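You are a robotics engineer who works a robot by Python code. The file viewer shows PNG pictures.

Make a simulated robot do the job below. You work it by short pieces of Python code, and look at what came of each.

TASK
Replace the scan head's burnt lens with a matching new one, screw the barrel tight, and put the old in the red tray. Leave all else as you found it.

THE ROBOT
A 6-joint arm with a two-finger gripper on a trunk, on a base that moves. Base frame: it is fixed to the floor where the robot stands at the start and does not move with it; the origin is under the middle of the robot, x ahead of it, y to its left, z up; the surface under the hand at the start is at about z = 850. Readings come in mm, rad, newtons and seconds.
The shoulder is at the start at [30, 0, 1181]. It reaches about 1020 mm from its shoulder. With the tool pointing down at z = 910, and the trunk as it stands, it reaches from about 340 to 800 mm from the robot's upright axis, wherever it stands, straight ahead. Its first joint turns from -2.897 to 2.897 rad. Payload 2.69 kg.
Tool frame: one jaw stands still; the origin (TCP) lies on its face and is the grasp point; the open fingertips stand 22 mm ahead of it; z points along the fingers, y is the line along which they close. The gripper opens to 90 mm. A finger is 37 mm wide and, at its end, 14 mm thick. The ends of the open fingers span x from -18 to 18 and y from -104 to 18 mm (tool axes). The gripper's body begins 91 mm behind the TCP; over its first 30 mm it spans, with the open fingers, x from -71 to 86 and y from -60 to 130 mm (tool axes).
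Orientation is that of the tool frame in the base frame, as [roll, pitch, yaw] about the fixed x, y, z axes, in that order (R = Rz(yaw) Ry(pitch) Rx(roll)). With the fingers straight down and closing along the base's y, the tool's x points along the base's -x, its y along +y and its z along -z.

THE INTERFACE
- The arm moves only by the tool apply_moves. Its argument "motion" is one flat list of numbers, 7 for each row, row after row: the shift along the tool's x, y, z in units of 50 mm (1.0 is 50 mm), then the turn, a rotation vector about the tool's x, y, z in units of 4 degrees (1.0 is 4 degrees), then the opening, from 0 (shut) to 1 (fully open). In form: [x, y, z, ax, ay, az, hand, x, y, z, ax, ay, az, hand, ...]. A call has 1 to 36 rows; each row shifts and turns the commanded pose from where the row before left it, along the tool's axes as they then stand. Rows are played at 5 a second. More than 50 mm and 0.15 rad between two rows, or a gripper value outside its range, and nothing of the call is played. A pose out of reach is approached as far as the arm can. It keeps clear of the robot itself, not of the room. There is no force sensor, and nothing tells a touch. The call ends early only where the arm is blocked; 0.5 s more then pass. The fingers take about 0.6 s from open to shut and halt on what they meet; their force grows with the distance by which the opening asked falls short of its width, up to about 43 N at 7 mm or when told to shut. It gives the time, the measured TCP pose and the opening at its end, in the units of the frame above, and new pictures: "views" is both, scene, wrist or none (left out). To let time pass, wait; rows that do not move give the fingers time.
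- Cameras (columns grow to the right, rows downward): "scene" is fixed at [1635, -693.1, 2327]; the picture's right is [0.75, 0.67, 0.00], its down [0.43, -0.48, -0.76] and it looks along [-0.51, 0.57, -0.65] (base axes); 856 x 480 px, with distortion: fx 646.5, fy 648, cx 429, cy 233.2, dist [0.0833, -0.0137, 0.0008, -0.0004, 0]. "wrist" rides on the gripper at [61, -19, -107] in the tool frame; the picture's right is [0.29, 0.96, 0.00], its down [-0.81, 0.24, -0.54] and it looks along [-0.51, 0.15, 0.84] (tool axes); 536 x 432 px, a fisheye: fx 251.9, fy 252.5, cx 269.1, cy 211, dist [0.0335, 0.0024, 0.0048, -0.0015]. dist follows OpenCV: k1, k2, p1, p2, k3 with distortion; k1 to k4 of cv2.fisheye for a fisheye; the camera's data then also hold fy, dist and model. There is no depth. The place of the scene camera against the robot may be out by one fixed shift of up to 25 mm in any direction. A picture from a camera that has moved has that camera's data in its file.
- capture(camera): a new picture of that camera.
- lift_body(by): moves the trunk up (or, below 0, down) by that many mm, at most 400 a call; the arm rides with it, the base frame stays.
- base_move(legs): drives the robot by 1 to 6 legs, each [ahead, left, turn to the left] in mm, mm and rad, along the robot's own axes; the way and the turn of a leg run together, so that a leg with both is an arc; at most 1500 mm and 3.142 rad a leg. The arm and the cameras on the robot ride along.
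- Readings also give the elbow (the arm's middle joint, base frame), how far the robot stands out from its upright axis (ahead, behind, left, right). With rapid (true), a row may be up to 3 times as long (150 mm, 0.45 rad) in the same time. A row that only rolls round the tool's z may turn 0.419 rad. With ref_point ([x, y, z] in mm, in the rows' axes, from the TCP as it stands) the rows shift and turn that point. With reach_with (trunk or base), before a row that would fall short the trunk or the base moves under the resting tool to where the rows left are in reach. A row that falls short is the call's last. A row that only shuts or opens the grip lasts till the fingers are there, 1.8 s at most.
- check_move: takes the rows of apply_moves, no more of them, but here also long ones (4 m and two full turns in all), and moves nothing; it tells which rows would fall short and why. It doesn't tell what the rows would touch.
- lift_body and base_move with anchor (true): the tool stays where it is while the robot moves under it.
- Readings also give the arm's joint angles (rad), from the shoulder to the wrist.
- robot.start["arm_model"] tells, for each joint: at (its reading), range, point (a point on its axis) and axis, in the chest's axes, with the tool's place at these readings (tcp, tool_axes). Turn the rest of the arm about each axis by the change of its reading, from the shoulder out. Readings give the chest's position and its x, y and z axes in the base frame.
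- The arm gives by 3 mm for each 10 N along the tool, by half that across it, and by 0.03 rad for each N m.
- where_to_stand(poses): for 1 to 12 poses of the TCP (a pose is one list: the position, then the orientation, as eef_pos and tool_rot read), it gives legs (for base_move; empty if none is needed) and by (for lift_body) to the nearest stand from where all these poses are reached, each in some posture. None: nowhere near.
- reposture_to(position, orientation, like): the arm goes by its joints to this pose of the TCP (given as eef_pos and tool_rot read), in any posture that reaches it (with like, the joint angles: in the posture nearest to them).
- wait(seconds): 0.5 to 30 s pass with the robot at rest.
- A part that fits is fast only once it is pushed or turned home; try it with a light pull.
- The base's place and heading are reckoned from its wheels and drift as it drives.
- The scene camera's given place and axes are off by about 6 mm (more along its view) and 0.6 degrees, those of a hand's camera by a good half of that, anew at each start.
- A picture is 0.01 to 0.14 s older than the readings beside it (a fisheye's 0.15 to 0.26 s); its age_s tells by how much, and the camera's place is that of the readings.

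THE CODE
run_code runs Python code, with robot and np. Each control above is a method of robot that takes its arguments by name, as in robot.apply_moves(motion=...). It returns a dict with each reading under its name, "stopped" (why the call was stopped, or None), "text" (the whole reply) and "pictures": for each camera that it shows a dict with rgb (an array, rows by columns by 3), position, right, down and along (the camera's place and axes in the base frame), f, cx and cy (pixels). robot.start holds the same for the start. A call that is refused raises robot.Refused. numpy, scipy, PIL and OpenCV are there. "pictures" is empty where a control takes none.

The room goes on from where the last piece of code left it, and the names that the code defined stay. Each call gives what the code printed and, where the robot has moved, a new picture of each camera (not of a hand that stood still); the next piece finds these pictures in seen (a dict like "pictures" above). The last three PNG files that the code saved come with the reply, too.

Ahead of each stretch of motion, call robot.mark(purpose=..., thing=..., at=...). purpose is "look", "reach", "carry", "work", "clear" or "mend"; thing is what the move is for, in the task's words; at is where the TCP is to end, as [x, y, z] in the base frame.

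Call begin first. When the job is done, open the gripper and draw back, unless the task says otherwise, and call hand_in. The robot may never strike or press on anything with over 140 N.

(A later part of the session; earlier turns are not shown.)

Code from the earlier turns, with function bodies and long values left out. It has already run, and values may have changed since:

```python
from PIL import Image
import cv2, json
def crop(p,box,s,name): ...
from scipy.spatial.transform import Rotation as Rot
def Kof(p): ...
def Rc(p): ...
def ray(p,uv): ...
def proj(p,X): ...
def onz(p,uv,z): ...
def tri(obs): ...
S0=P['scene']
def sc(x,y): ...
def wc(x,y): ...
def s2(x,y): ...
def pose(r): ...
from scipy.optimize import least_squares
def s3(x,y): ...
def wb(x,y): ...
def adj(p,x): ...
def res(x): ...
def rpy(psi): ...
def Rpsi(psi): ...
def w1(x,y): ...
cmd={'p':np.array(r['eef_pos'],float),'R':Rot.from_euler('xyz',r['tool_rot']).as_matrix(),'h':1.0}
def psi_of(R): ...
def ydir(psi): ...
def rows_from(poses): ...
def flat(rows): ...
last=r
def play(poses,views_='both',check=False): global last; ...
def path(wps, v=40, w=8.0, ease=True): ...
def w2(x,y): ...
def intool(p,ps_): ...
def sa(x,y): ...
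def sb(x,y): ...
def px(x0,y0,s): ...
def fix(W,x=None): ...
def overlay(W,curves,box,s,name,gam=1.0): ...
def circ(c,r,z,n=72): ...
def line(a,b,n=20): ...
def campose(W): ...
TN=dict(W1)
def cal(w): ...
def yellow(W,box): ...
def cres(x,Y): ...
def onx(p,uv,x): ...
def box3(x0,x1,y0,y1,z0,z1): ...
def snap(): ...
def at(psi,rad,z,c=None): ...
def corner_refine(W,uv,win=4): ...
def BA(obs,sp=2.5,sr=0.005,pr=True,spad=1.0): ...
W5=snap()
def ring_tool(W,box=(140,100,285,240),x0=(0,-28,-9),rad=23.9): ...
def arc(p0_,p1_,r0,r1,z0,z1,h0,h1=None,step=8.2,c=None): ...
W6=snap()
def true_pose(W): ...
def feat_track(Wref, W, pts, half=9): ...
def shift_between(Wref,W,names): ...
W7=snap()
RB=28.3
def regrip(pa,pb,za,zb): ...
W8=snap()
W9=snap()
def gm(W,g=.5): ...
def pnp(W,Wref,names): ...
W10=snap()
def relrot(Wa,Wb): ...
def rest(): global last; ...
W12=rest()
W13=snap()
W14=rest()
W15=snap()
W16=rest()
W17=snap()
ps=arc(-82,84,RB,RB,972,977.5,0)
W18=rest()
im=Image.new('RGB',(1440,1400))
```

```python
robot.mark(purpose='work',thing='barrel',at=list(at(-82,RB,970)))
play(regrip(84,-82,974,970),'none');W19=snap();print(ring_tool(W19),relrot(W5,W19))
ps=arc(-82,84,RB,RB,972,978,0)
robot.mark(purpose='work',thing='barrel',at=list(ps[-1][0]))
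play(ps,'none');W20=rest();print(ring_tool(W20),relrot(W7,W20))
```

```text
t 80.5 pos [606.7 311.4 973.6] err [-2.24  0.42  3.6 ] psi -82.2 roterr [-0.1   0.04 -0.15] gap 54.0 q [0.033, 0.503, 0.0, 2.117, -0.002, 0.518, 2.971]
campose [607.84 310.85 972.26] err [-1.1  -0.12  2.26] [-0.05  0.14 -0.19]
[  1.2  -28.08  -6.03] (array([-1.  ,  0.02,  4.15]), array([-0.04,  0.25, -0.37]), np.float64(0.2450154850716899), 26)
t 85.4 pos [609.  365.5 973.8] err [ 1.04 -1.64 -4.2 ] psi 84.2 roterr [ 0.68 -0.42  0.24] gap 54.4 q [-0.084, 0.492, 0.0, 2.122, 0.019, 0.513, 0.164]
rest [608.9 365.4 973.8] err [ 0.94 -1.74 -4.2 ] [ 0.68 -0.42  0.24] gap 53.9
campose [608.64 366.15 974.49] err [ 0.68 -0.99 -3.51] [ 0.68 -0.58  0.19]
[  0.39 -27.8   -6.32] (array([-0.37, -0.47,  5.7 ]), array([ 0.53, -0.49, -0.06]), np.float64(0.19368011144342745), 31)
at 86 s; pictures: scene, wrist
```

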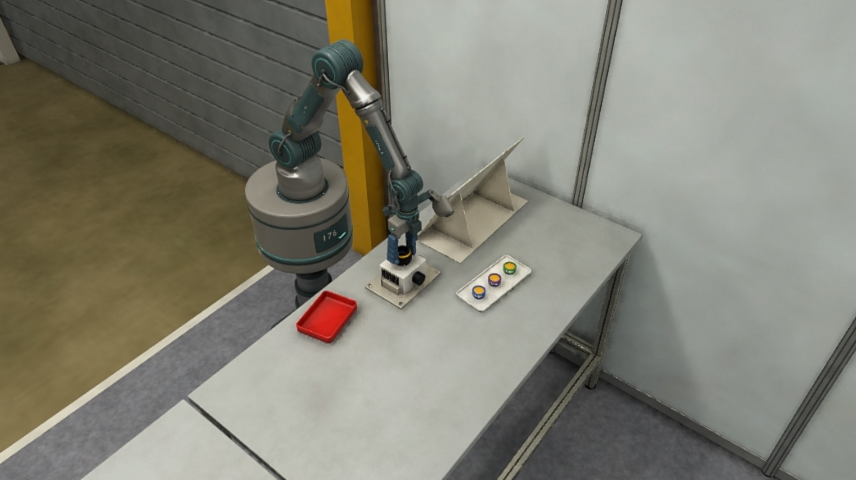

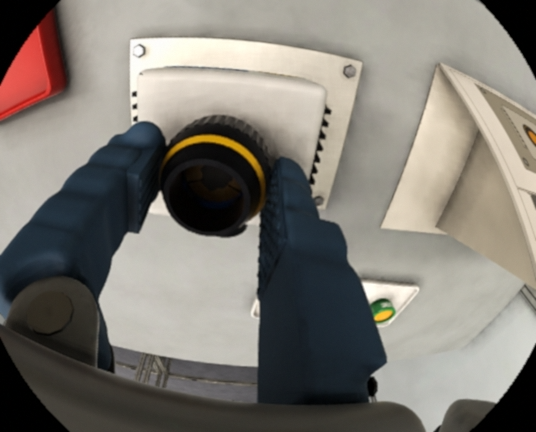

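```python
def ecc_shift(Wa,Wb,box,g=.5):
    x0,y0,x1,y1=box
    A=cv2.GaussianBlur(gm(Wa,g)[...,0].astype(np.float32),(0,0),.7);B=cv2.GaussianBlur(gm(Wb,g)[...,0].astype(np.float32),(0,0),.7)
    M=np.array([[1,0,x0],[0,1,y0]],np.float32)
    cc,M=cv2.findTransformECC(A[y0:y1,x0:x1],B,M,cv2.MOTION_TRANSLATION,(3,100,1e-5),None,1)
    return M[:,2]-[x0,y0]
for ref,L,box in((W6,(W7,W9,W12,W14,W16,W18,W20),(190,172,232,198)),(W5,(W8,W10,W13,W15,W17,W19),(192,172,232,200))):
    for W in L:
        a=ecc_shift(ref,W,box);b=ecc_shift(ref,W,(180,128,245,150));c=ecc_shift(ref,W,(185,222,235,242))
        print('lens',a,'ring',b,'rim',c,'lens-ring',a-b)
    print()
Sn=seen['scene']
im=Image.new('RGB',(1440,720))
for i,Sx in enumerate((S0,Sn)): im.paste(crop(gm(Sx,.6),(380,235,428,283),15,'b.png'),(720*i,0))
im.save('b.png')
```

```text
lens [-0.25  0.06] ring [ 0.2  -0.33] rim [0.31 0.3 ] lens-ring [-0.45  0.39]
lens [ 0.38 -0.53] ring [ 0.48 -0.25] rim [ 0.44 -0.26] lens-ring [-0.1  -0.28]
lens [ 0.63 -1.07] ring [0.52 0.08] rim [-0.24 -0.55] lens-ring [ 0.12 -1.15]
lens [ 0.58 -1.45] ring [0.97 0.42] rim [-0.16 -0.68] lens-ring [-0.4  -1.87]
lens [ 0.89 -3.07] ring [ 0.98 -0.82] rim [-0.18 -2.22] lens-ring [-0.08 -2.25]
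lens [ 2.11 -3.56] ring [ 1.96 -0.75] rim [ 0.48 -2.91] lens-ring [ 0.15 -2.81]
lens [ 2.07 -3.92] ring [ 2.13 -1.03] rim [ 0.36 -3.12] lens-ring [-0.06 -2.89]

lens [ 0.46 -0.47] ring [0.27 0.19] rim [ 0.26 -0.1 ] lens-ring [ 0.19 -0.66]
lens [ 0.74 -1.04] ring [ 0.22 -0.16] rim [ 0.3  -0.12] lens-ring [ 0.52 -0.88]
lens [ 0.79 -1.85] ring [ 0.48 -0.43] rim [ 0.3 -0.4] lens-ring [ 0.32 -1.42]
lens [ 1.07 -3.11] ring [ 0.64 -1.15] rim [ 0.36 -1.59] lens-ring [ 0.43 -1.96]
lens [ 2.22 -3.92] ring [ 1.61 -0.87] rim [ 1.27 -2.24] lens-ring [ 0.61 -3.05]
lens [ 2.42 -4.89] ring [ 1.7  -2.49] rim [ 1.44 -2.47] lens-ring [ 0.72 -2.4 ]
at 86 s; pictures: b.png
```

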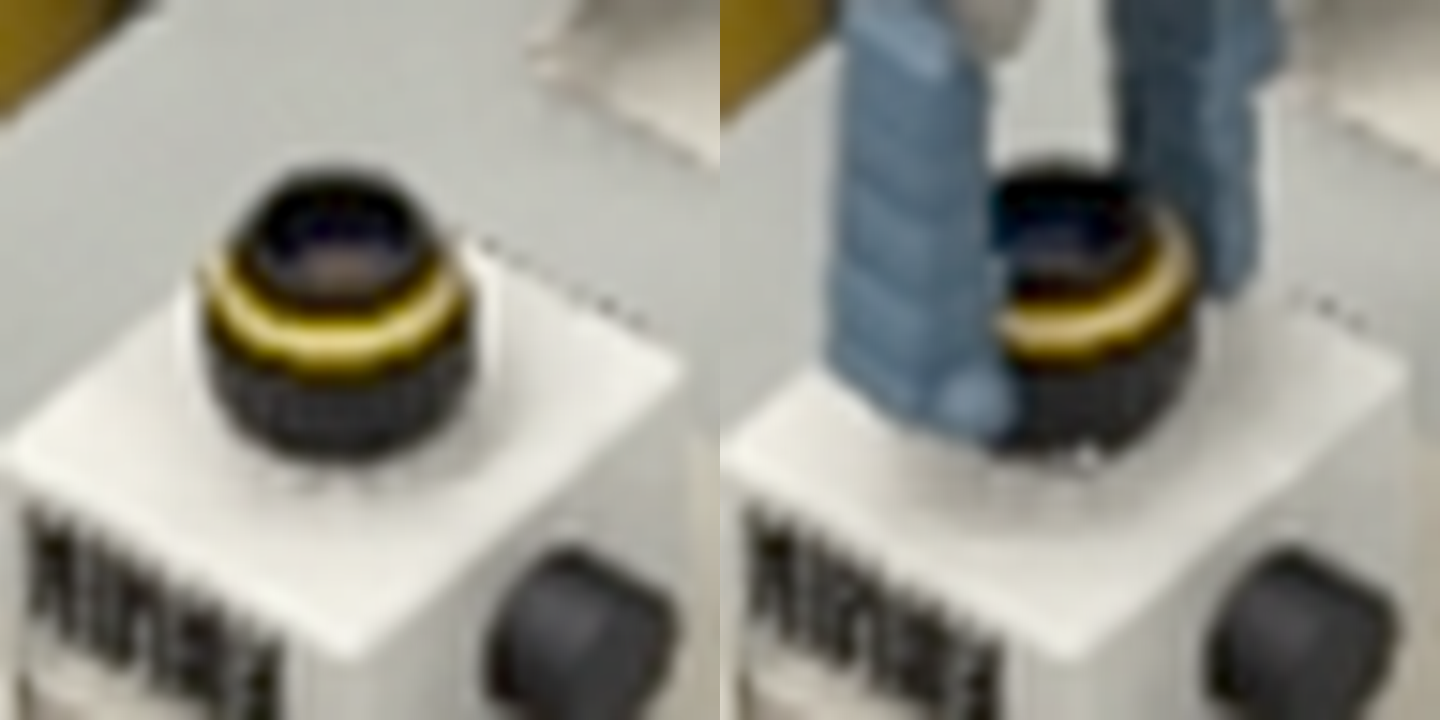

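```python
C=np.array([604.9,338.8,0])
robot.mark(purpose='work',thing='barrel',at=list(at(-82,RB,970.5)))
play(regrip(84,-82,974,970.5),'none');W21=snap();print(ring_tool(W21),relrot(W5,W21))
ps=arc(-82,84,RB,RB-.4,973,980,0)
robot.mark(purpose='work',thing='barrel',at=list(ps[-1][0]))
play(ps,'none');W22=rest();print(ring_tool(W22),relrot(W7,W22))
for ref,W,box in((W5,W21,(192,172,232,200)),(W6,W22,(190,172,232,198))):
    try:
        a=ecc_shift(ref,W,box);b=ecc_shift(ref,W,(180,128,245,150));print(a,b,a-b)
    except Exception as e: print(e)
```

```text
t 92.1 pos [607.7 311.3 973.5] err [-1.14  0.52  3.  ] psi -82.6 roterr [-0.33  0.07 -0.61] gap 54.4 q [0.03, 0.503, 0.0, 2.114, -0.014, 0.524, 2.991]
campose [606.52 311.66 974.3 ] err [-2.32  0.88  3.8 ] [-0.34  0.33 -0.53]
[  0.81 -28.07  -6.14] (array([ 0.88, -1.14,  6.44]), array([ 0.21,  1.01, -0.56]), np.float64(0.3284415852188687), 26)
t 96.9 pos [608.  366.9 975.3] err [ 0.18  0.35 -4.7 ] psi 84.1 roterr [ 1.02 -0.45  0.07] gap 54.4 q [-0.08, 0.49, 0.0, 2.124, 0.033, 0.511, 0.152]
rest [608.  366.9 975.4] err [ 0.18  0.35 -4.6 ] [ 1.02 -0.45  0.07] gap 54.4
campose [607.98 365.28 975.04] err [ 0.17 -1.27 -4.96] [ 1.08 -0.53  0.07]
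[ -0.59 -27.96  -5.34] (array([-1.06, -0.29,  6.07]), array([ 0.94, -0.51, -0.2 ]), np.float64(0.1643001390459773), 31)
[ 2.07 -4.72] [ 1.36 -1.57] [ 0.71 -3.15]
[ 1.37 -3.32] [1.46 0.53] [-0.09 -3.85]
at 97 s; pictures: scene, wrist
```

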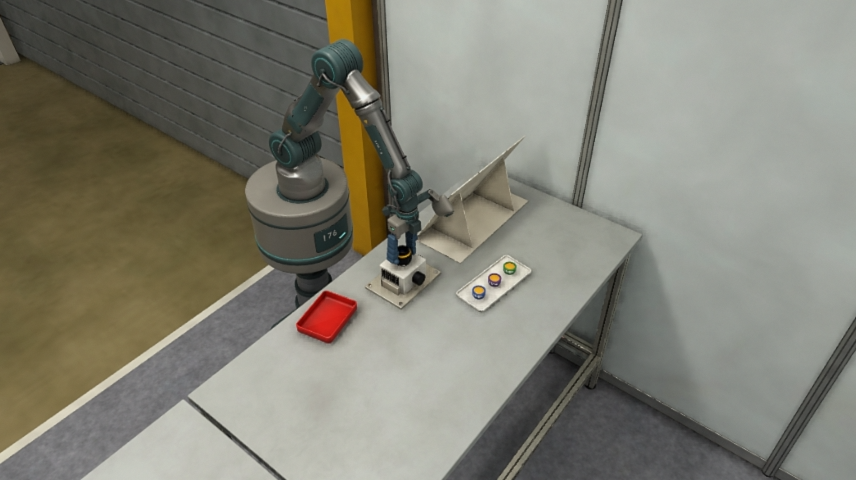

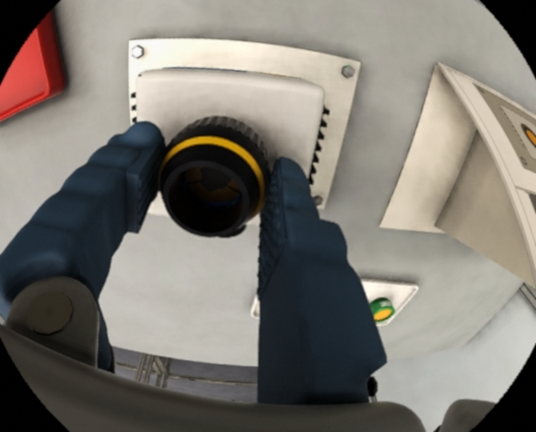

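```python
zg=970.8;turned=1328
def stroke_off():
    global zg,turned
    zn=pose(last)[0][2]
    robot.mark(purpose='work',thing='barrel',at=list(at(-81,RB,zg)))
    play(regrip(84,-81,zn-.5,zg),'none');zs=last['eef_pos'][2]
    ps=arc(-81,84,RB,RB-.4,zg+2.5,zg+9.5,0)
    robot.mark(purpose='work',thing='barrel',at=list(ps[-1][0]))
    play(ps,'none');turned+=165;zg+=.6
    e=last['eef_pos'][2]-cmd['p'][2];W=snap()
    try:
        a=ecc_shift(W6,W,(190,172,232,198));b=ecc_shift(W6,W,(180,128,245,150));print('turned',turned,'lens-ring',a-b,ring_tool(W))
    except Exception as ex: print('ecc fail')
    return e>-2.0
for i in range(2):
    free=stroke_off()
    if free or last['stopped']: break
print(free)
```

```text
t 103.8 pos [605.8 311.7 972.4] err [-3.53  0.85  1.6 ] psi -81.5 roterr [-0.02 -0.06 -0.46] gap 53.8 q [0.033, 0.503, 0.0, 2.117, -0.003, 0.518, 2.96]
t 108.6 pos [609.6 365.8 975.3] err [ 1.78 -0.75 -5.  ] psi 84.3 roterr [ 0.61 -0.58  0.3 ] gap 53.8 q [-0.084, 0.49, 0.0, 2.126, 0.014, 0.51, 0.168]
campose [609.16 365.35 975.11] err [ 1.34 -1.2  -5.19] [ 0.56 -0.71  0.29]
turned 1493 lens-ring [ 0.37 -3.53] [  0.66 -27.82  -6.57]
t 115.2 pos [605.9 311.4 971.9] err [-3.43  0.55  0.5 ] psi -81.2 roterr [-0.01 -0.12 -0.23] gap 54.3 q [0.033, 0.503, 0.0, 2.121, -0.003, 0.513, 2.958]
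t 119.9 pos [605.7 368.1 982.5] err [-2.12  1.55  1.6 ] psi 83.9 roterr [-0.18 -0.27 -0.05] gap 54.3 q [-0.093, 0.482, 0.0, 2.119, -0.009, 0.532, 0.202]
campose [606.16 368.55 981.01] err [-1.65  2.    0.11] [-0.18 -0.41 -0.  ]
ecc fail
True
at 120 s; pictures: scene, wrist
```

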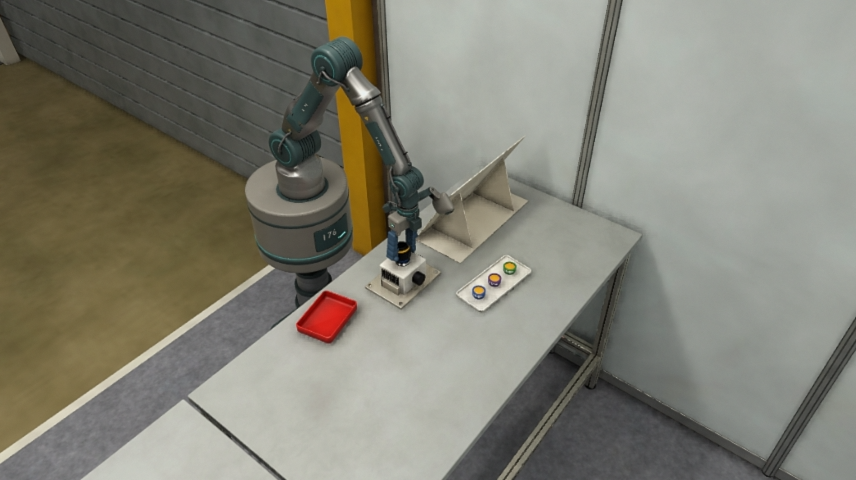

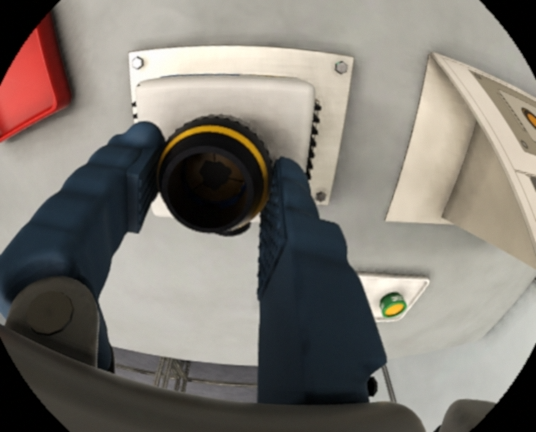

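```python
W23=rest()
im=Image.new('RGB',(1440,760))
for i,W in enumerate((W22,W23)):
    im.paste(crop(gm(W),(145,105,285,250),5.1,'a.png'),(720*i,0))
im.save('a.png')
Sn=robot.capture(camera='scene')['pictures']['scene']
im=Image.new('RGB',(1440,720))
for i,Sx in enumerate((S0,Sn)): im.paste(crop(gm(Sx,.6),(380,230,428,278),15,'b.png'),(720*i,0))
im.save('b.png')
```

```text
rest [605.8 368.1 982.4] err [-2.02  1.55  1.5 ] [-0.17 -0.16 -0.11] gap 54.3
campose [606.21 368.54 980.82] err [-1.61  1.99 -0.08] [-0.17 -0.32 -0.03]
at 120 s; pictures: scene, wrist, a.png, b.png
```

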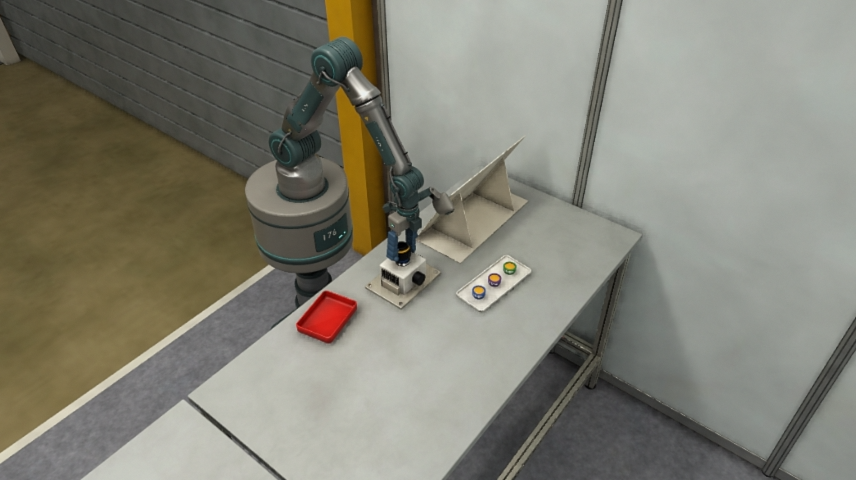

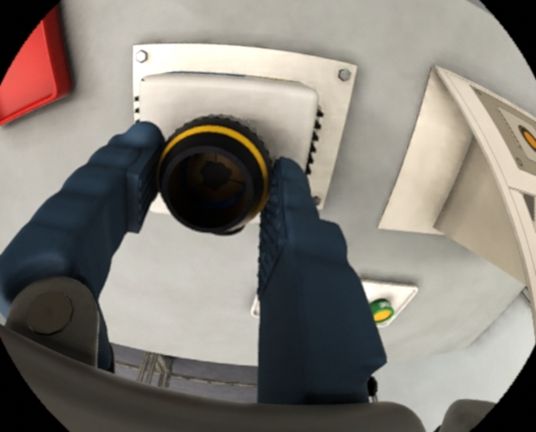

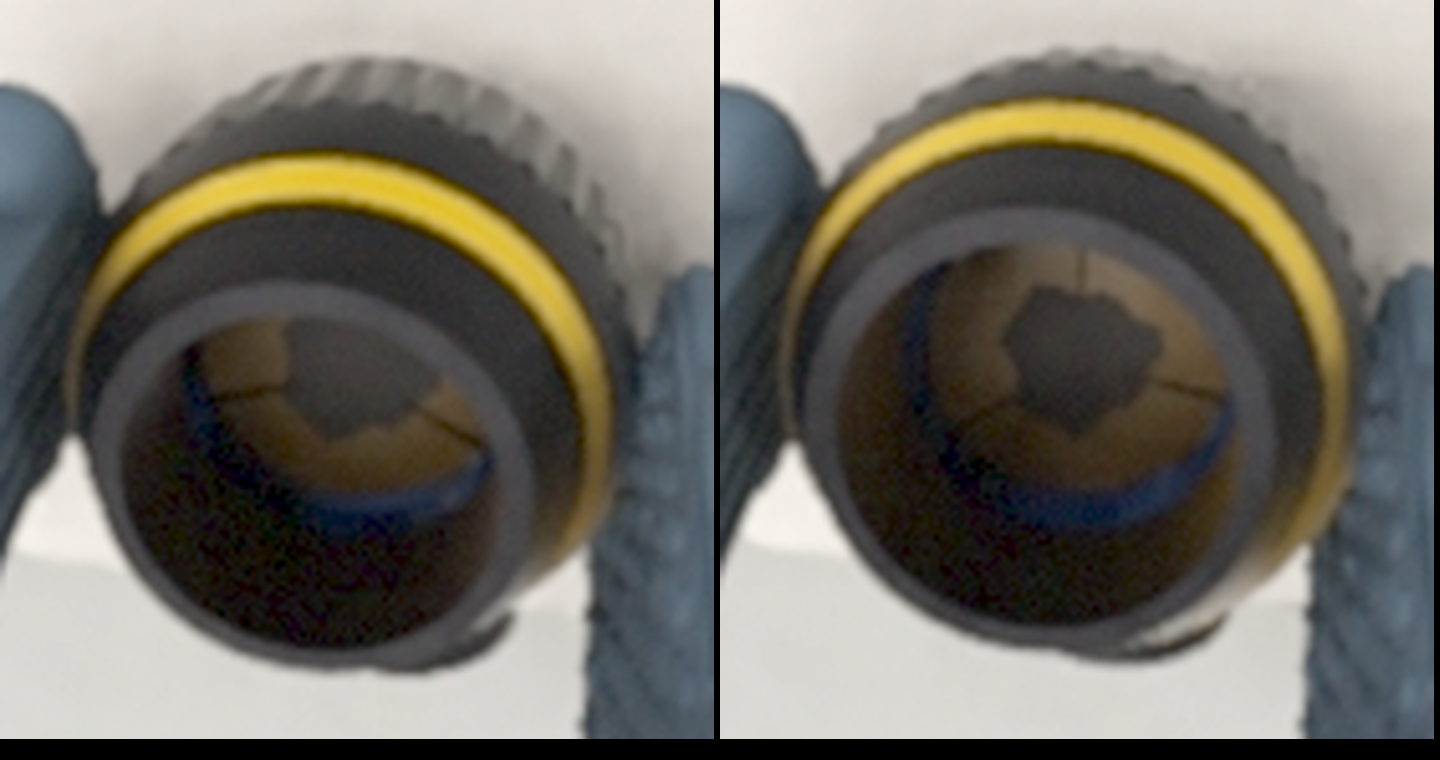

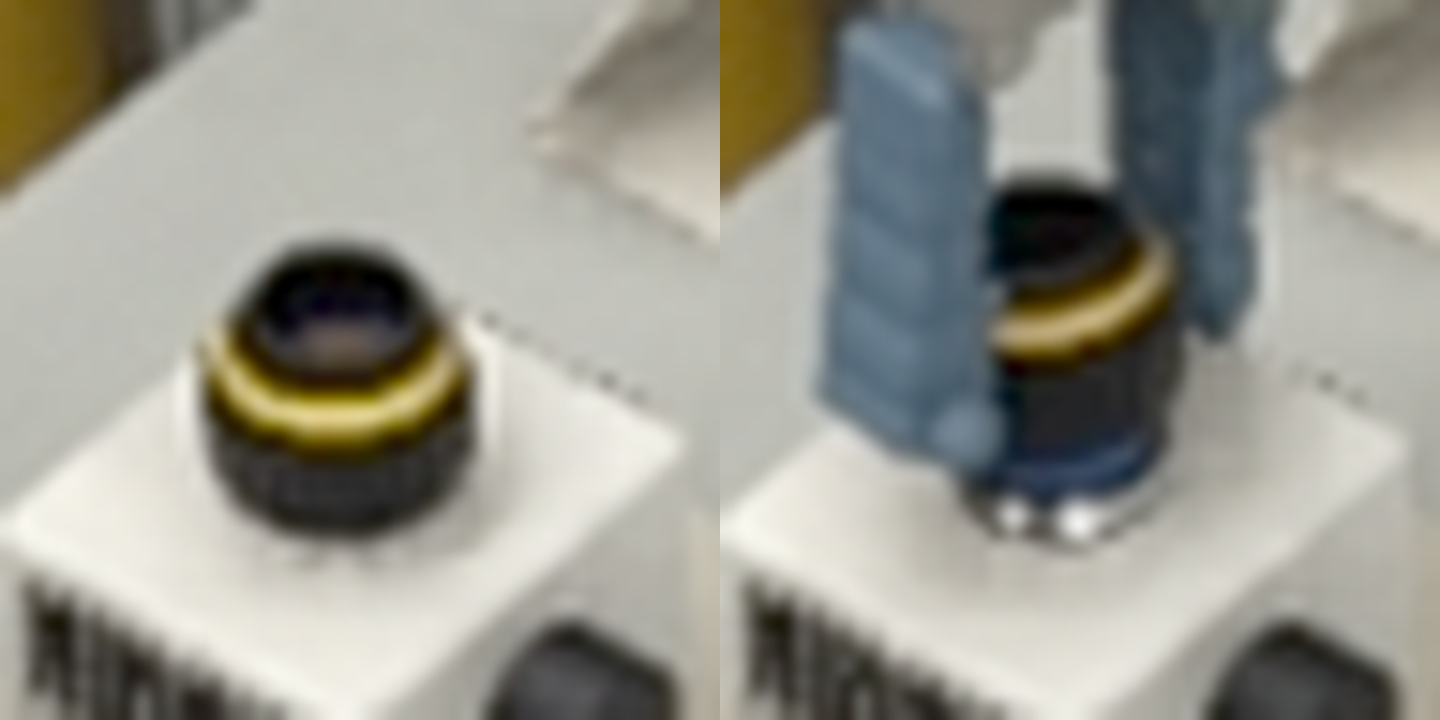

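```python
from scipy.ndimage import map_coordinates, gaussian_filter1d
def chan(W,k):
    I=(W['rgb']/255.)**.6
    if k=='y': return I[...,0]-I[...,2]
    if k=='b': return I[...,2]-I[...,0]
    return I.mean(2)
def frame(ax,ay):
    return Rot.from_rotvec([ax,ay,0]).as_matrix()
def circ3(c,Rb,r,h,ang):
    return c+(np.c_[r*np.cos(ang),r*np.sin(ang),np.full(len(ang),h)])@Rb.T
def edges(cam,I,c,Rb,r,h,ang,sign,rng=3,thr=.01):
    u=proj(cam,circ3(c,Rb,r,h,ang));t=proj(cam,circ3(c,Rb,r,h,ang+.01))-u;t/=np.linalg.norm(t,axis=1)[:,None]
    n=np.c_[t[:,1],-t[:,0]];n*=np.sign(np.sum(n*(u-proj(cam,c+Rb@[0,0,h])),1))[:,None]
    s=np.arange(-rng-1,rng+1.01,.1);out=[]
    for a,ui,ni,ti in zip(ang,u,n,t):
        pr=np.mean([map_coordinates(I,[ui[1]+s*ni[1]+k*ti[1],ui[0]+s*ni[0]+k*ti[0]],order=1) for k in(-1,0,1)],0)
        g=gaussian_filter1d(pr,6,order=1)*10*sign;g[:10]=-9;g[-10:]=-9;j=np.argmax(g)
        if g[j]>thr and 10<j<len(s)-11: out.append((a,*(ui+s[j]*ni),*ni))
    return np.array(out).reshape(-1,5)
def eres(cam,c,Rb,r,h,E):
    if len(E)==0: return np.zeros(0)
    return np.sum((proj(cam,circ3(c,Rb,r,h,E[:,0])).reshape(-1,2)-E[:,1:3])*E[:,3:5],1)
T=fix(TN)
def Tv(W): q=dict(fix(TN));q['rgb']=W['rgb'];return q
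# barrel model in tool frame from the upright picture W6 (h is along tool z, down, from the ring's middle)
c6=ring_tool(W6);I3=np.eye(3)
angN=np.radians(np.arange(-70,71,4));angA=np.radians(np.arange(0,360,4))
M={'ylo':[24.8,1.8,'y',-1,angN],'yhi':[23,-1.8,'y',1,angN],'rimo':[18.7,-9.5,'g',-1,angN],'rimi':[16.3,-9.5,'g',1,angA],'rimf':[18.7,-9.5,'g',1,np.radians(np.arange(170,240,4))]}
cv=[(circ3(c6,I3,m[0],m[1],m[4]),'red') for m in M.values()]
overlay(Tv(W6),cv,(145,105,285,250),7,'a.png',.5)
```

```text
at 120 s; pictures: a.png
```

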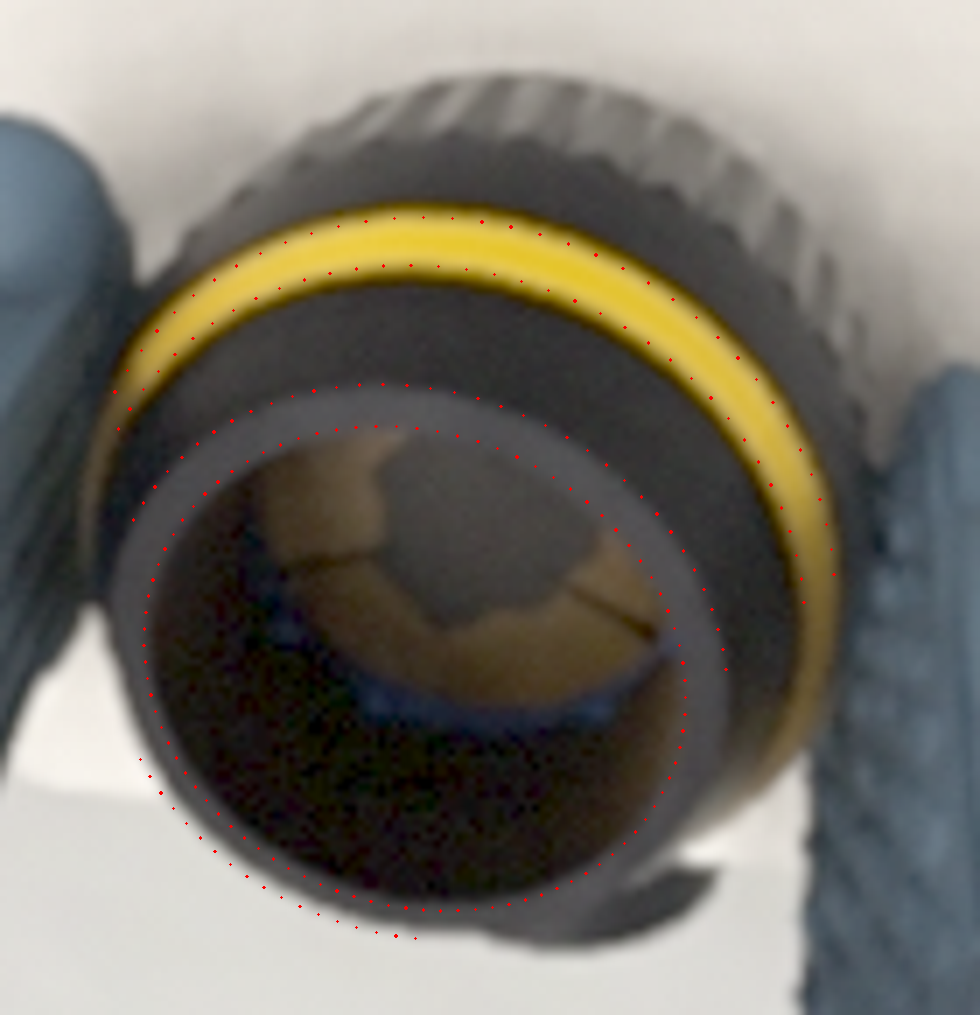

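```python
def getE(W,c,Rb,M,rng=3):
    return {k:edges(T,chan(W,m[2]),c,Rb,m[0],m[1],m[4],m[3],rng,.008) for k,m in M.items()}
M['ylo'][4]=M['yhi'][4]=np.radians(np.arange(-84,85,4))
M['rimi'][4]=np.radians(np.r_[np.arange(-20,30,4),np.arange(120,300,4)])
M['rimf'][4]=np.radians(np.arange(175,240,4))
for it in range(3):
    E=getE(W6,c6,I3,M)
    def f(x):
        par={'ylo':x[0:2],'yhi':x[2:4],'rimo':x[4:6],'rimi':(x[6],x[5]),'rimf':(x[7],x[5])}
        return np.concatenate([eres(T,c6,I3,*par[k],E[k]) for k in M])
    s=least_squares(f,[24.8,1.8,23,-1.8,18.7,-9.5,16.3,18.7],loss='soft_l1',f_scale=.3);x=s.x
    for k,v in {'ylo':x[0:2],'yhi':x[2:4],'rimo':x[4:6],'rimi':(x[6],x[5]),'rimf':(x[7],x[5])}.items(): M[k][0],M[k][1]=v
print(x,np.std(s.fun),{k:len(v) for k,v in E.items()})
def fit_barrel(W,x0,M=M,cam=None):
    x=np.array(x0,float)
    for rng in (5,3,2,2):
        E=getE(W,x[:3],frame(*x[3:]),M,rng)
        f=lambda x:np.concatenate([eres(T,x[:3],frame(*x[3:]),M[k][0],M[k][1],E[k]) for k in M])
        s=least_squares(f,x,loss='soft_l1',f_scale=.3,x_scale=[1,1,1,.02,.02]);x=s.x
    print('barrel',x[:3],'tilt',np.degrees(x[3:]),'rms %.2f'%np.std(s.fun),len(s.fun));return x
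for W in (W6,W12,W20,W22): fit_barrel(W,np.r_[ring_tool(W),0,0])
xb=fit_barrel(W23,[3,-28,-7,0,-.25])
def bcurves(x): return [(circ3(x[:3],frame(*x[3:]),m[0],m[1],m[4]),'red') for m in M.values()]
overlay(Tv(W23),bcurves(xb),(145,105,285,250),7,'a.png',.5)
```

```text
[ 25.37   2.71  22.2   -1.93  19.08 -11.11  16.68  16.72] 0.7796728721350912 {'ylo': 43, 'yhi': 43, 'rimo': 36, 'rimi': 50, 'rimf': 17}
barrel [  0.07 -28.45  -7.39] tilt [ 0.72 -0.13] rms 0.49 181
barrel [ -0.03 -28.3   -7.02] tilt [ 1.29 -0.2 ] rms 0.51 184
barrel [  0.07 -27.97  -5.48] tilt [ 1.55 -0.3 ] rms 0.51 185
barrel [ -0.57 -28.15  -5.57] tilt [ 1.75 -0.21] rms 0.43 182
barrel [  4.63 -27.84  -9.11] tilt [ 1.81 -7.15] rms 0.61 177
at 120 s; pictures: a.png
```

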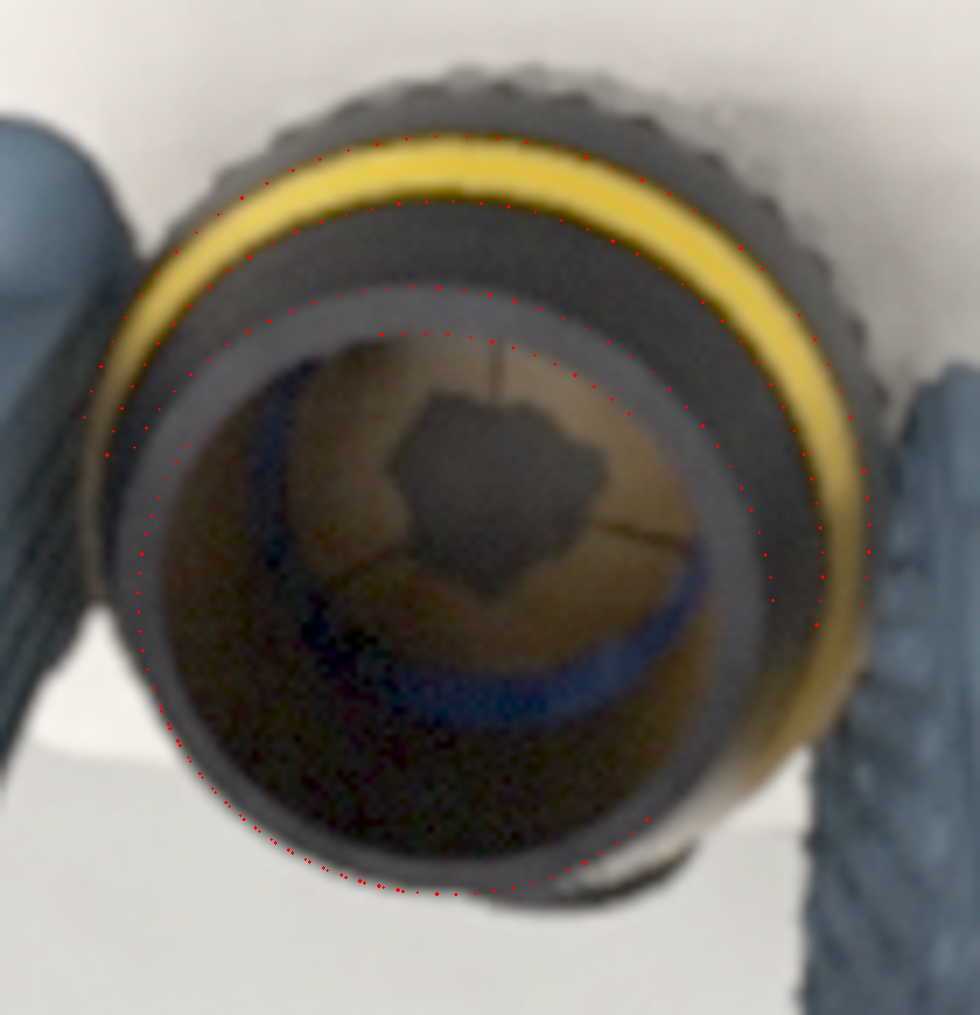

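```python
def chan(W,k):
    I=(W['rgb']/255.)
    if k=='y': return I[...,0]-I[...,2]
    if k=='b': return I[...,2]-I[...,0]
    if k=='B': return I[...,2]
    return I.mean(2)
b7=px(145,105,7)
def cdist(c,Rb,r,h,uv):
    cc=proj(T,circ3(c,Rb,r,h,np.linspace(0,2*np.pi,721)));uv=np.array(uv)
    i=np.argmin(np.linalg.norm(uv[:,None]-cc[None,:-1],axis=2),1);t=cc[i+1]-cc[i];t/=np.linalg.norm(t,axis=1)[:,None]
    d=uv-cc[i];return d[:,0]*t[:,1]-d[:,1]*t[:,0]
m6={'rimo':[(385,387),(230,422),(135,530),(560,437),(690,570),(727,690),(143,735),(230,862),(400,925)],
'rimi':[(400,430),(260,465),(162,580),(155,690),(230,825),(430,901),(600,855),(678,740),(668,620),(540,475)],
'kbot':[(520,75),(400,90),(300,140),(640,100),(740,155),(820,255)],'ktop':[(500,137),(400,140),(300,165),(620,165),(720,225),(800,320)],
'ylo':[(430,207),(300,232),(160,325),(600,250),(740,355),(825,510)],'yhi':[(430,277),(300,292),(170,368),(600,320),(720,420),(795,590)]}
m23={'rimo':[(430,287),(250,337),(142,470),(120,590),(600,342),(718,470),(760,630),(172,720),(300,848),(440,888)],
'rimi':[(450,333),(290,370),(182,490),(163,600),(240,760),(450,858),(640,785),(718,620),(680,470),(580,370)],
'kbot':[(530,70),(640,100),(700,140)],'ktop':[(500,88),(400,95),(300,135),(620,118),(720,178),(800,262)],
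'ylo':[(460,138),(300,170),(160,285),(620,172),(760,285),(850,450)],'yhi':[(460,192),(300,225),(170,330),(620,228),(745,330),(825,500)]}
m6={k:[b7(*p) for p in v] for k,v in m6.items()};m23={k:[b7(*p) for p in v] for k,v in m23.items()}
def shp(y): return {'rimo':(y[0],y[1]),'rimi':(y[2],y[1]),'kbot':(28,y[3]),'ktop':(28,y[4]),'ylo':(y[5],y[6]),'yhi':(y[7],y[8])}
def f(x):
    sh=shp(x[:9]);r=[]
    for k in sh:
        r+=list(cdist(c6,I3,*sh[k],m6[k]));r+=list(cdist(x[9:12],frame(*x[12:14]),*sh[k],m23[k]))
    return np.array(r)
s=least_squares(f,[19,-11,16,31,11,25,2,22.5,-2,4,-28,-9,0,-.2],loss='soft_l1',f_scale=.5);SH=shp(s.x[:9]);xb=s.x[9:]
print(SH,xb[:3],np.degrees(xb[3:]),np.std(s.fun))
t,R=W23['pose'];print('ring world',t+R@xb[:3],'bottom',t+R@(xb[:3]+frame(*xb[3:])@[0,0,SH['kbot'][1]]))
def bc(x): return [(circ3(x[:3],frame(*x[3:]),r,h,angA),'red') for r,h in SH.values()]
ia=overlay(Tv(W23),bc(xb),(145,105,285,250),5,'a.png',.5)
# the lens as it was, seen from here
def lensc(W,z=965.5,c=(604.3,339.6)): return [(circ(c,14.5,z),'yellow'),(circ(c,18.5,z),'cyan')]
ib=overlay(cal(W23),lensc(W23),(145,105,285,250),5,'a.png',.5)
W12['E']=np.zeros(6);ic=overlay(cal(W12),lensc(W12),(145,105,285,250),5,'a.png',.5)
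im=Image.new('RGB',(2100,725));[im.paste(x,(700*i,0)) for i,x in enumerate((ia,ib,ic))];im.save('a.png')
```

```text
{'rimo': (np.float64(18.39771944590926), np.float64(-9.246497510694052)), 'rimi': (np.float64(16.00362184801481), np.float64(-9.246497510694052)), 'kbot': (28, np.float64(28.672673415478172)), 'ktop': (28, np.float64(9.087595006491725)), 'ylo': (np.float64(25.094673080336626), np.float64(2.1410758342000618)), 'yhi': (np.float64(22.631538516261287), np.float64(-2.073557907095898))} [  3.97 -28.04  -7.09] [ 2.47 -8.88] 0.5816148431803754
ring world [599.28 341.09 987.95] bottom [603.7  339.32 959.68]
at 120 s; pictures: none, as the robot has not moved
```

View /workdir/runs/start0/a.png

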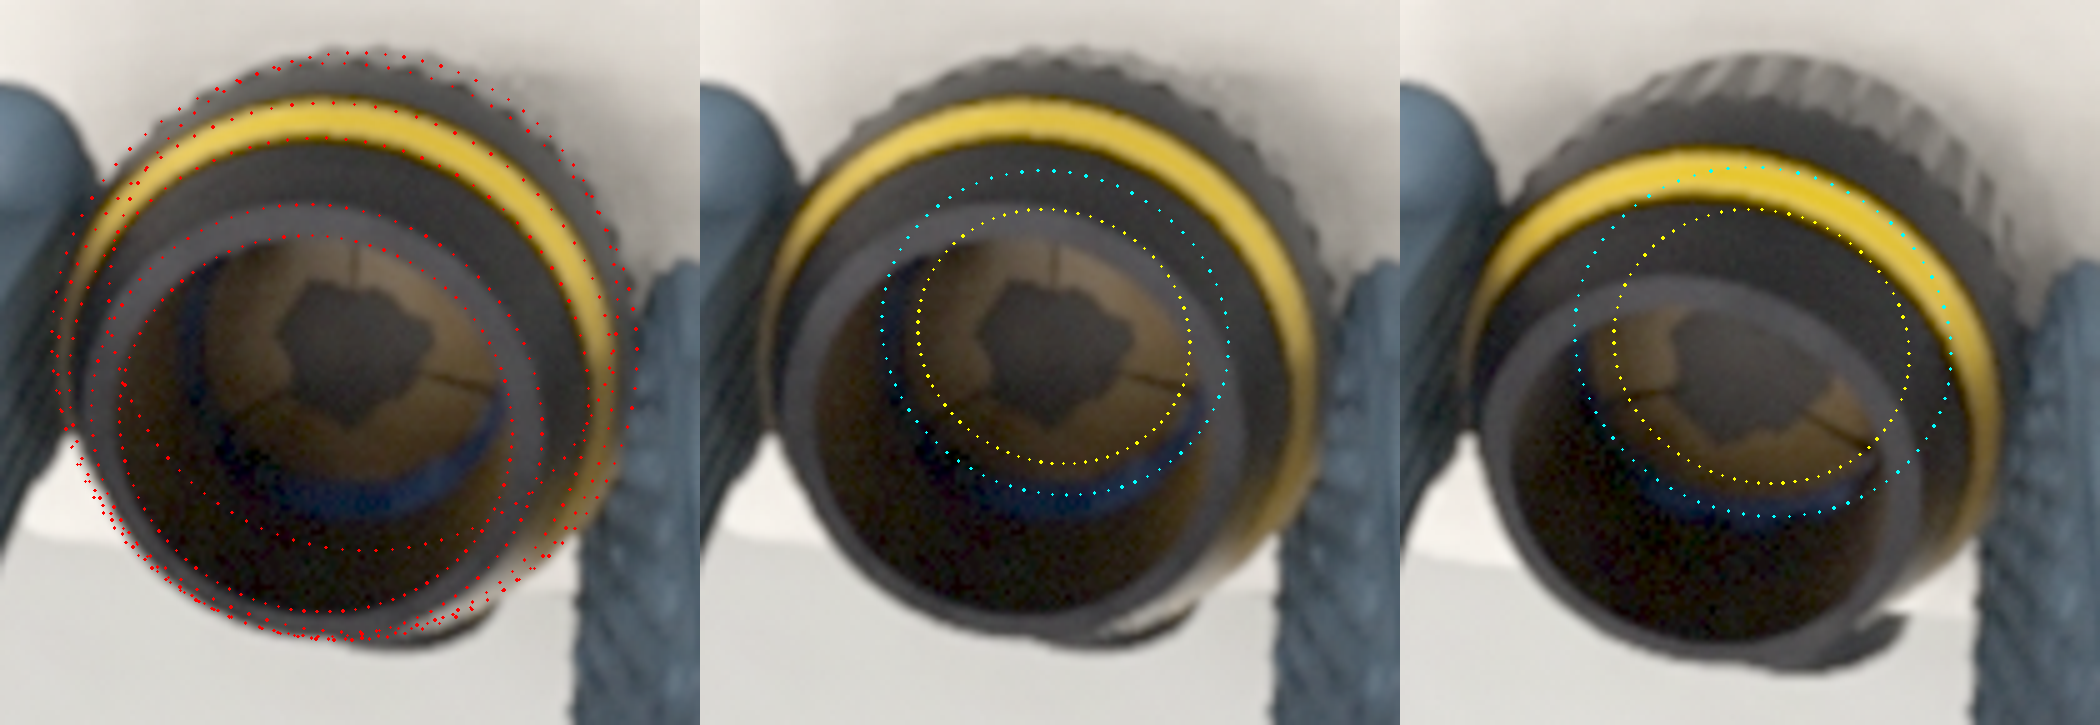

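```python
def avg_snap(n=6):
    ws=[robot.capture(camera='wrist')['pictures']['wrist'] for i in range(n)]
    w=dict(ws[0]);w['rgb']=np.mean([x['rgb'] for x in ws],0);w['pose']=campose(w);return w
Wa=avg_snap(8);print(np.std(Wa['rgb'][170:200,190:230]-W23['rgb'][170:200,190:230]))
def boost(W,g=3.): return np.clip(255*(W['rgb']*g/255.)**.7,0,255).astype(np.uint8)
im=Image.new('RGB',(1900,950))
im.paste(crop(boost(Wa),(160,135,260,235),9.5,'a.png'),(0,0));im.paste(crop(boost(W20),(160,135,260,235),9.5,'a.png'),(950,0));im.save('a.png')
Ss=np.mean([robot.capture(camera='scene')['pictures']['scene']['rgb'] for i in range(6)],0)
crop((255*(Ss/255)**.55).astype(np.uint8),(386,232,422,272),24,'b.png')
```

```text
0.868886754823857
at 120 s; pictures: a.png, b.png
```

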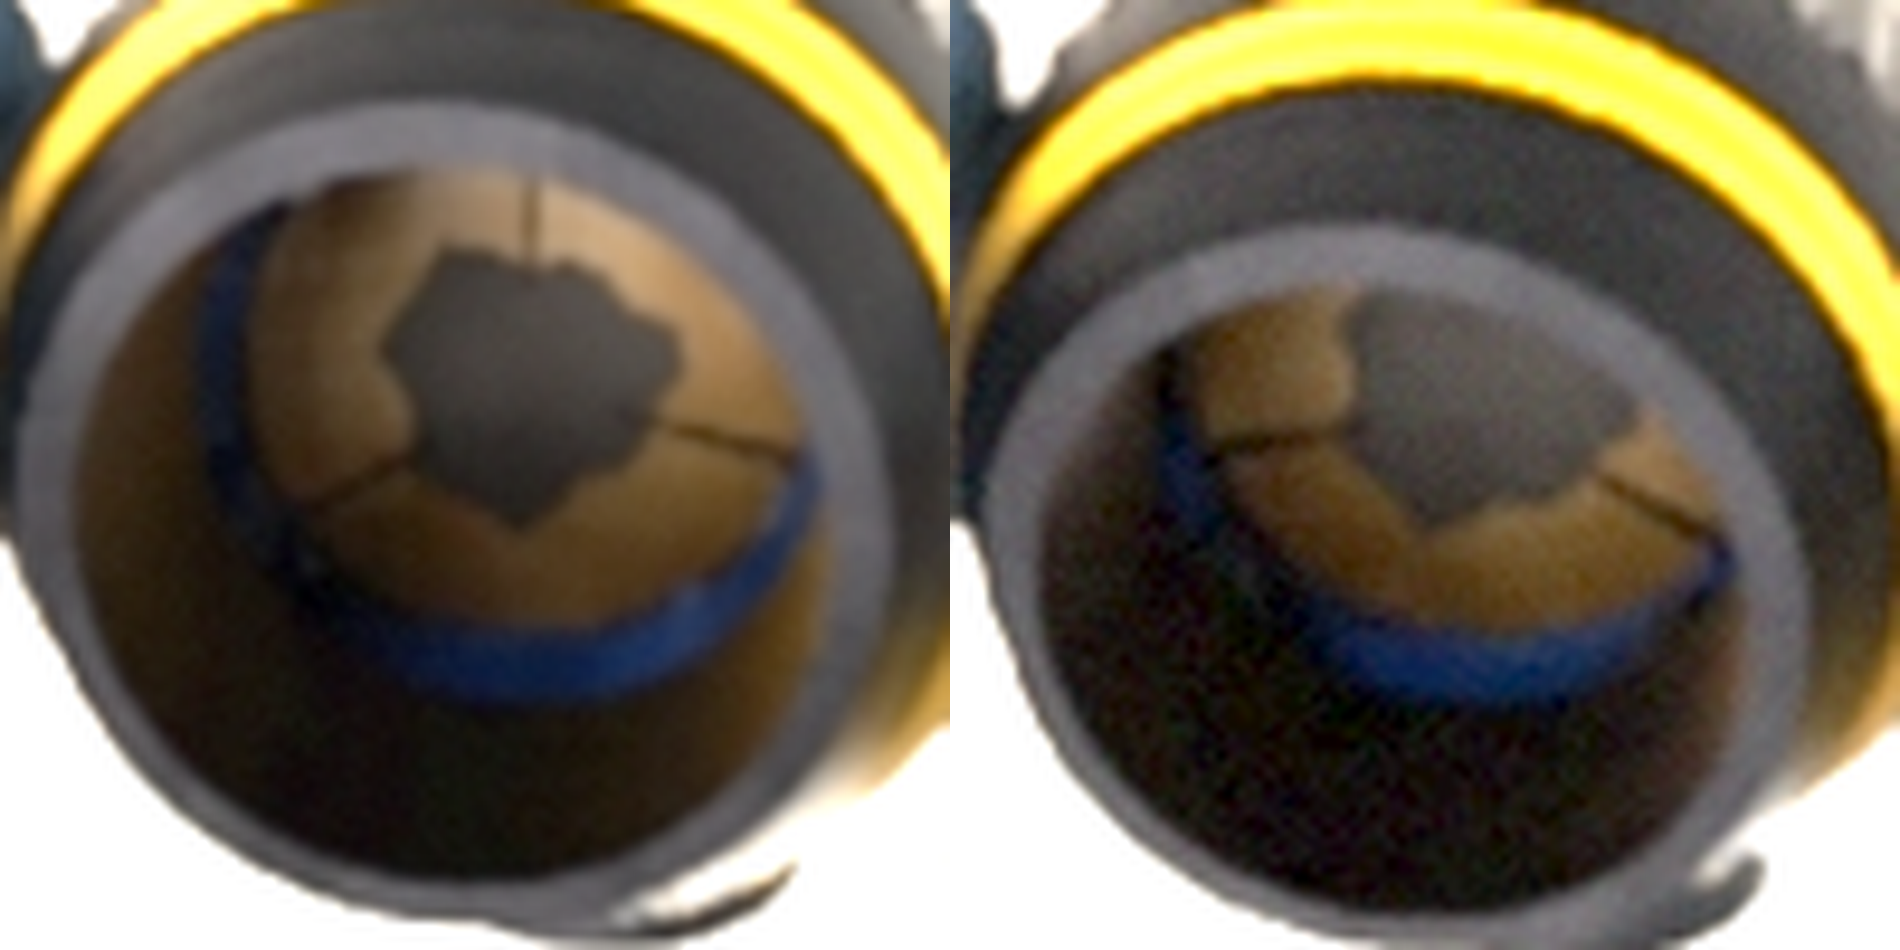

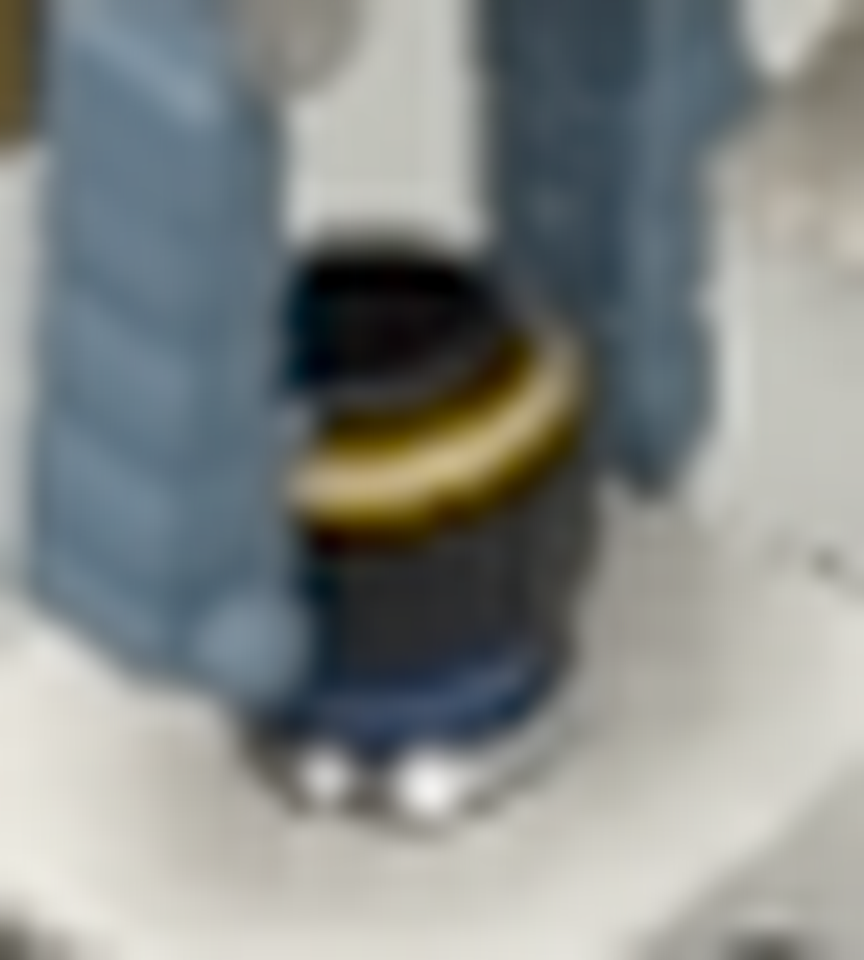

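```python
c95=px(160,135,9.5)
t20,R20=pnp(W20,W12,['bNR','bNL','bFL','cNR','cNL']);t23,R23=pnp(W23,W12,['bNR','bNL','bFL','cNR','cNL']);print(t20,t23)
e20=[c95(*p) for p in [(245,370),(270,460),(360,575),(450,620),(560,635),(680,605),(775,535)]]
e23=[c95(*p) for p in [(285,210),(250,330),(265,440),(315,520),(400,595),(520,630),(640,605),(740,545),(795,460)]]
def fitc(P):
    s=least_squares(lambda x:np.linalg.norm(P[:,:2]-x[:2],axis=1)-x[2],[604,340,15]);return s.x,np.std(s.fun)
for z in (962,966,970,974,978):
    print(z,fitc(onz(cal(W20),e20,z)),fitc(onz(cal(W23),e23,z)))
f20=[c95(*p) for p in [(395,435),(650,478),(265,452),(775,535),(482,528)]]
f23=[c95(*p) for p in [(412,462),(655,425),(315,518),(800,460),(520,530)]]
from scipy.spatial.distance import pdist
A=onz(cal(W20),f20,966);B=onz(cal(W23),f23,966);print(pdist(A),pdist(B),pdist(B)/pdist(A))
```

```text
[609.5  366.08 975.08] [606.26 367.69 981.75]
962 (array([607.54, 337.97,  15.89]), np.float64(0.11968682442551395)) (array([607.18, 338.09,  16.29]), np.float64(0.23079061095734965))
966 (array([605.58, 338.46,  15.34]), np.float64(0.11557522313385797)) (array([605.27, 338.65,  15.77]), np.float64(0.22331995360297224))
970 (array([603.63, 338.96,  14.8 ]), np.float64(0.11146362184224524)) (array([603.35, 339.2 ,  15.24]), np.float64(0.2158492962485846))
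974 (array([601.68, 339.45,  14.25]), np.float64(0.10735202055060662)) (array([601.43, 339.76,  14.71]), np.float64(0.20837863889419692))
978 (array([599.73, 339.94,  13.71]), np.float64(0.10324041925899631)) (array([599.52, 340.32,  14.18]), np.float64(0.20090798153979117))
[13.81  7.4  20.97  7.   20.97  7.36  9.82 27.9  12.46 15.89] [14.25  7.13 22.09  7.31 21.07  8.29 10.51 28.51 12.09 16.81] [1.03 0.96 1.05 1.04 1.   1.13 1.07 1.02 0.97 1.06]
at 120 s; pictures: none, as the robot has not moved
```

```python
Fb=frame(np.radians(1.5),xb[4]);bt=xb[:3]+frame(*xb[3:])@[0,0,SH['kbot'][1]]
def held(psi,k,bot,Fb=None,bt_=None):
    R=Rpsi(psi)@Rot.from_rotvec(-k*Rot.from_matrix(Fb).as_rotvec()).as_matrix()
    return np.array(bot,float)-R@bt_,R
print(cmd['p']+cmd['R']@bt)
ps=[(*held(84,k,(604.3,339.6,z),Fb,bt),0) for k,z in [(.25,960.3),(.6,961.5),(.9,963.5),(1,967),(1,972),(1,978)]]
print(play(ps,check=True))
robot.mark(purpose='carry',thing='barrel',at=list(ps[-1][0]))
play(ps,'none');W24=rest()
crop(gm(W24),(125,70,335,260),5,'a.png')
Ss=np.mean([robot.capture(camera='scene')['pictures']['scene']['rgb'] for i in range(4)],0)
crop((255*(Ss/255)**.55).astype(np.uint8),(380,222,430,277),18,'b.png')
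```

```text
[605.21 337.39 959.69]
every row is in reach
t 122.1 pos [606.6 370.  999.3] err [-3.57  2.15 -0.49] psi 83.9 roterr [-0.15  0.13 -0.03] gap 54.3 q [-0.068, 0.515, 0.0, 1.991, 0.072, 0.784, 0.117]
rest [606.6 369.9 999.1] err [-3.57  2.05 -0.69] [-0.15  0.13 -0.03] gap 54.3
campose [607.14 370.13 998.65] err [-3.03  2.28 -1.13] [-0.06 -0.03 -0.28]
at 123 s; pictures: scene, wrist, a.png, b.png
```

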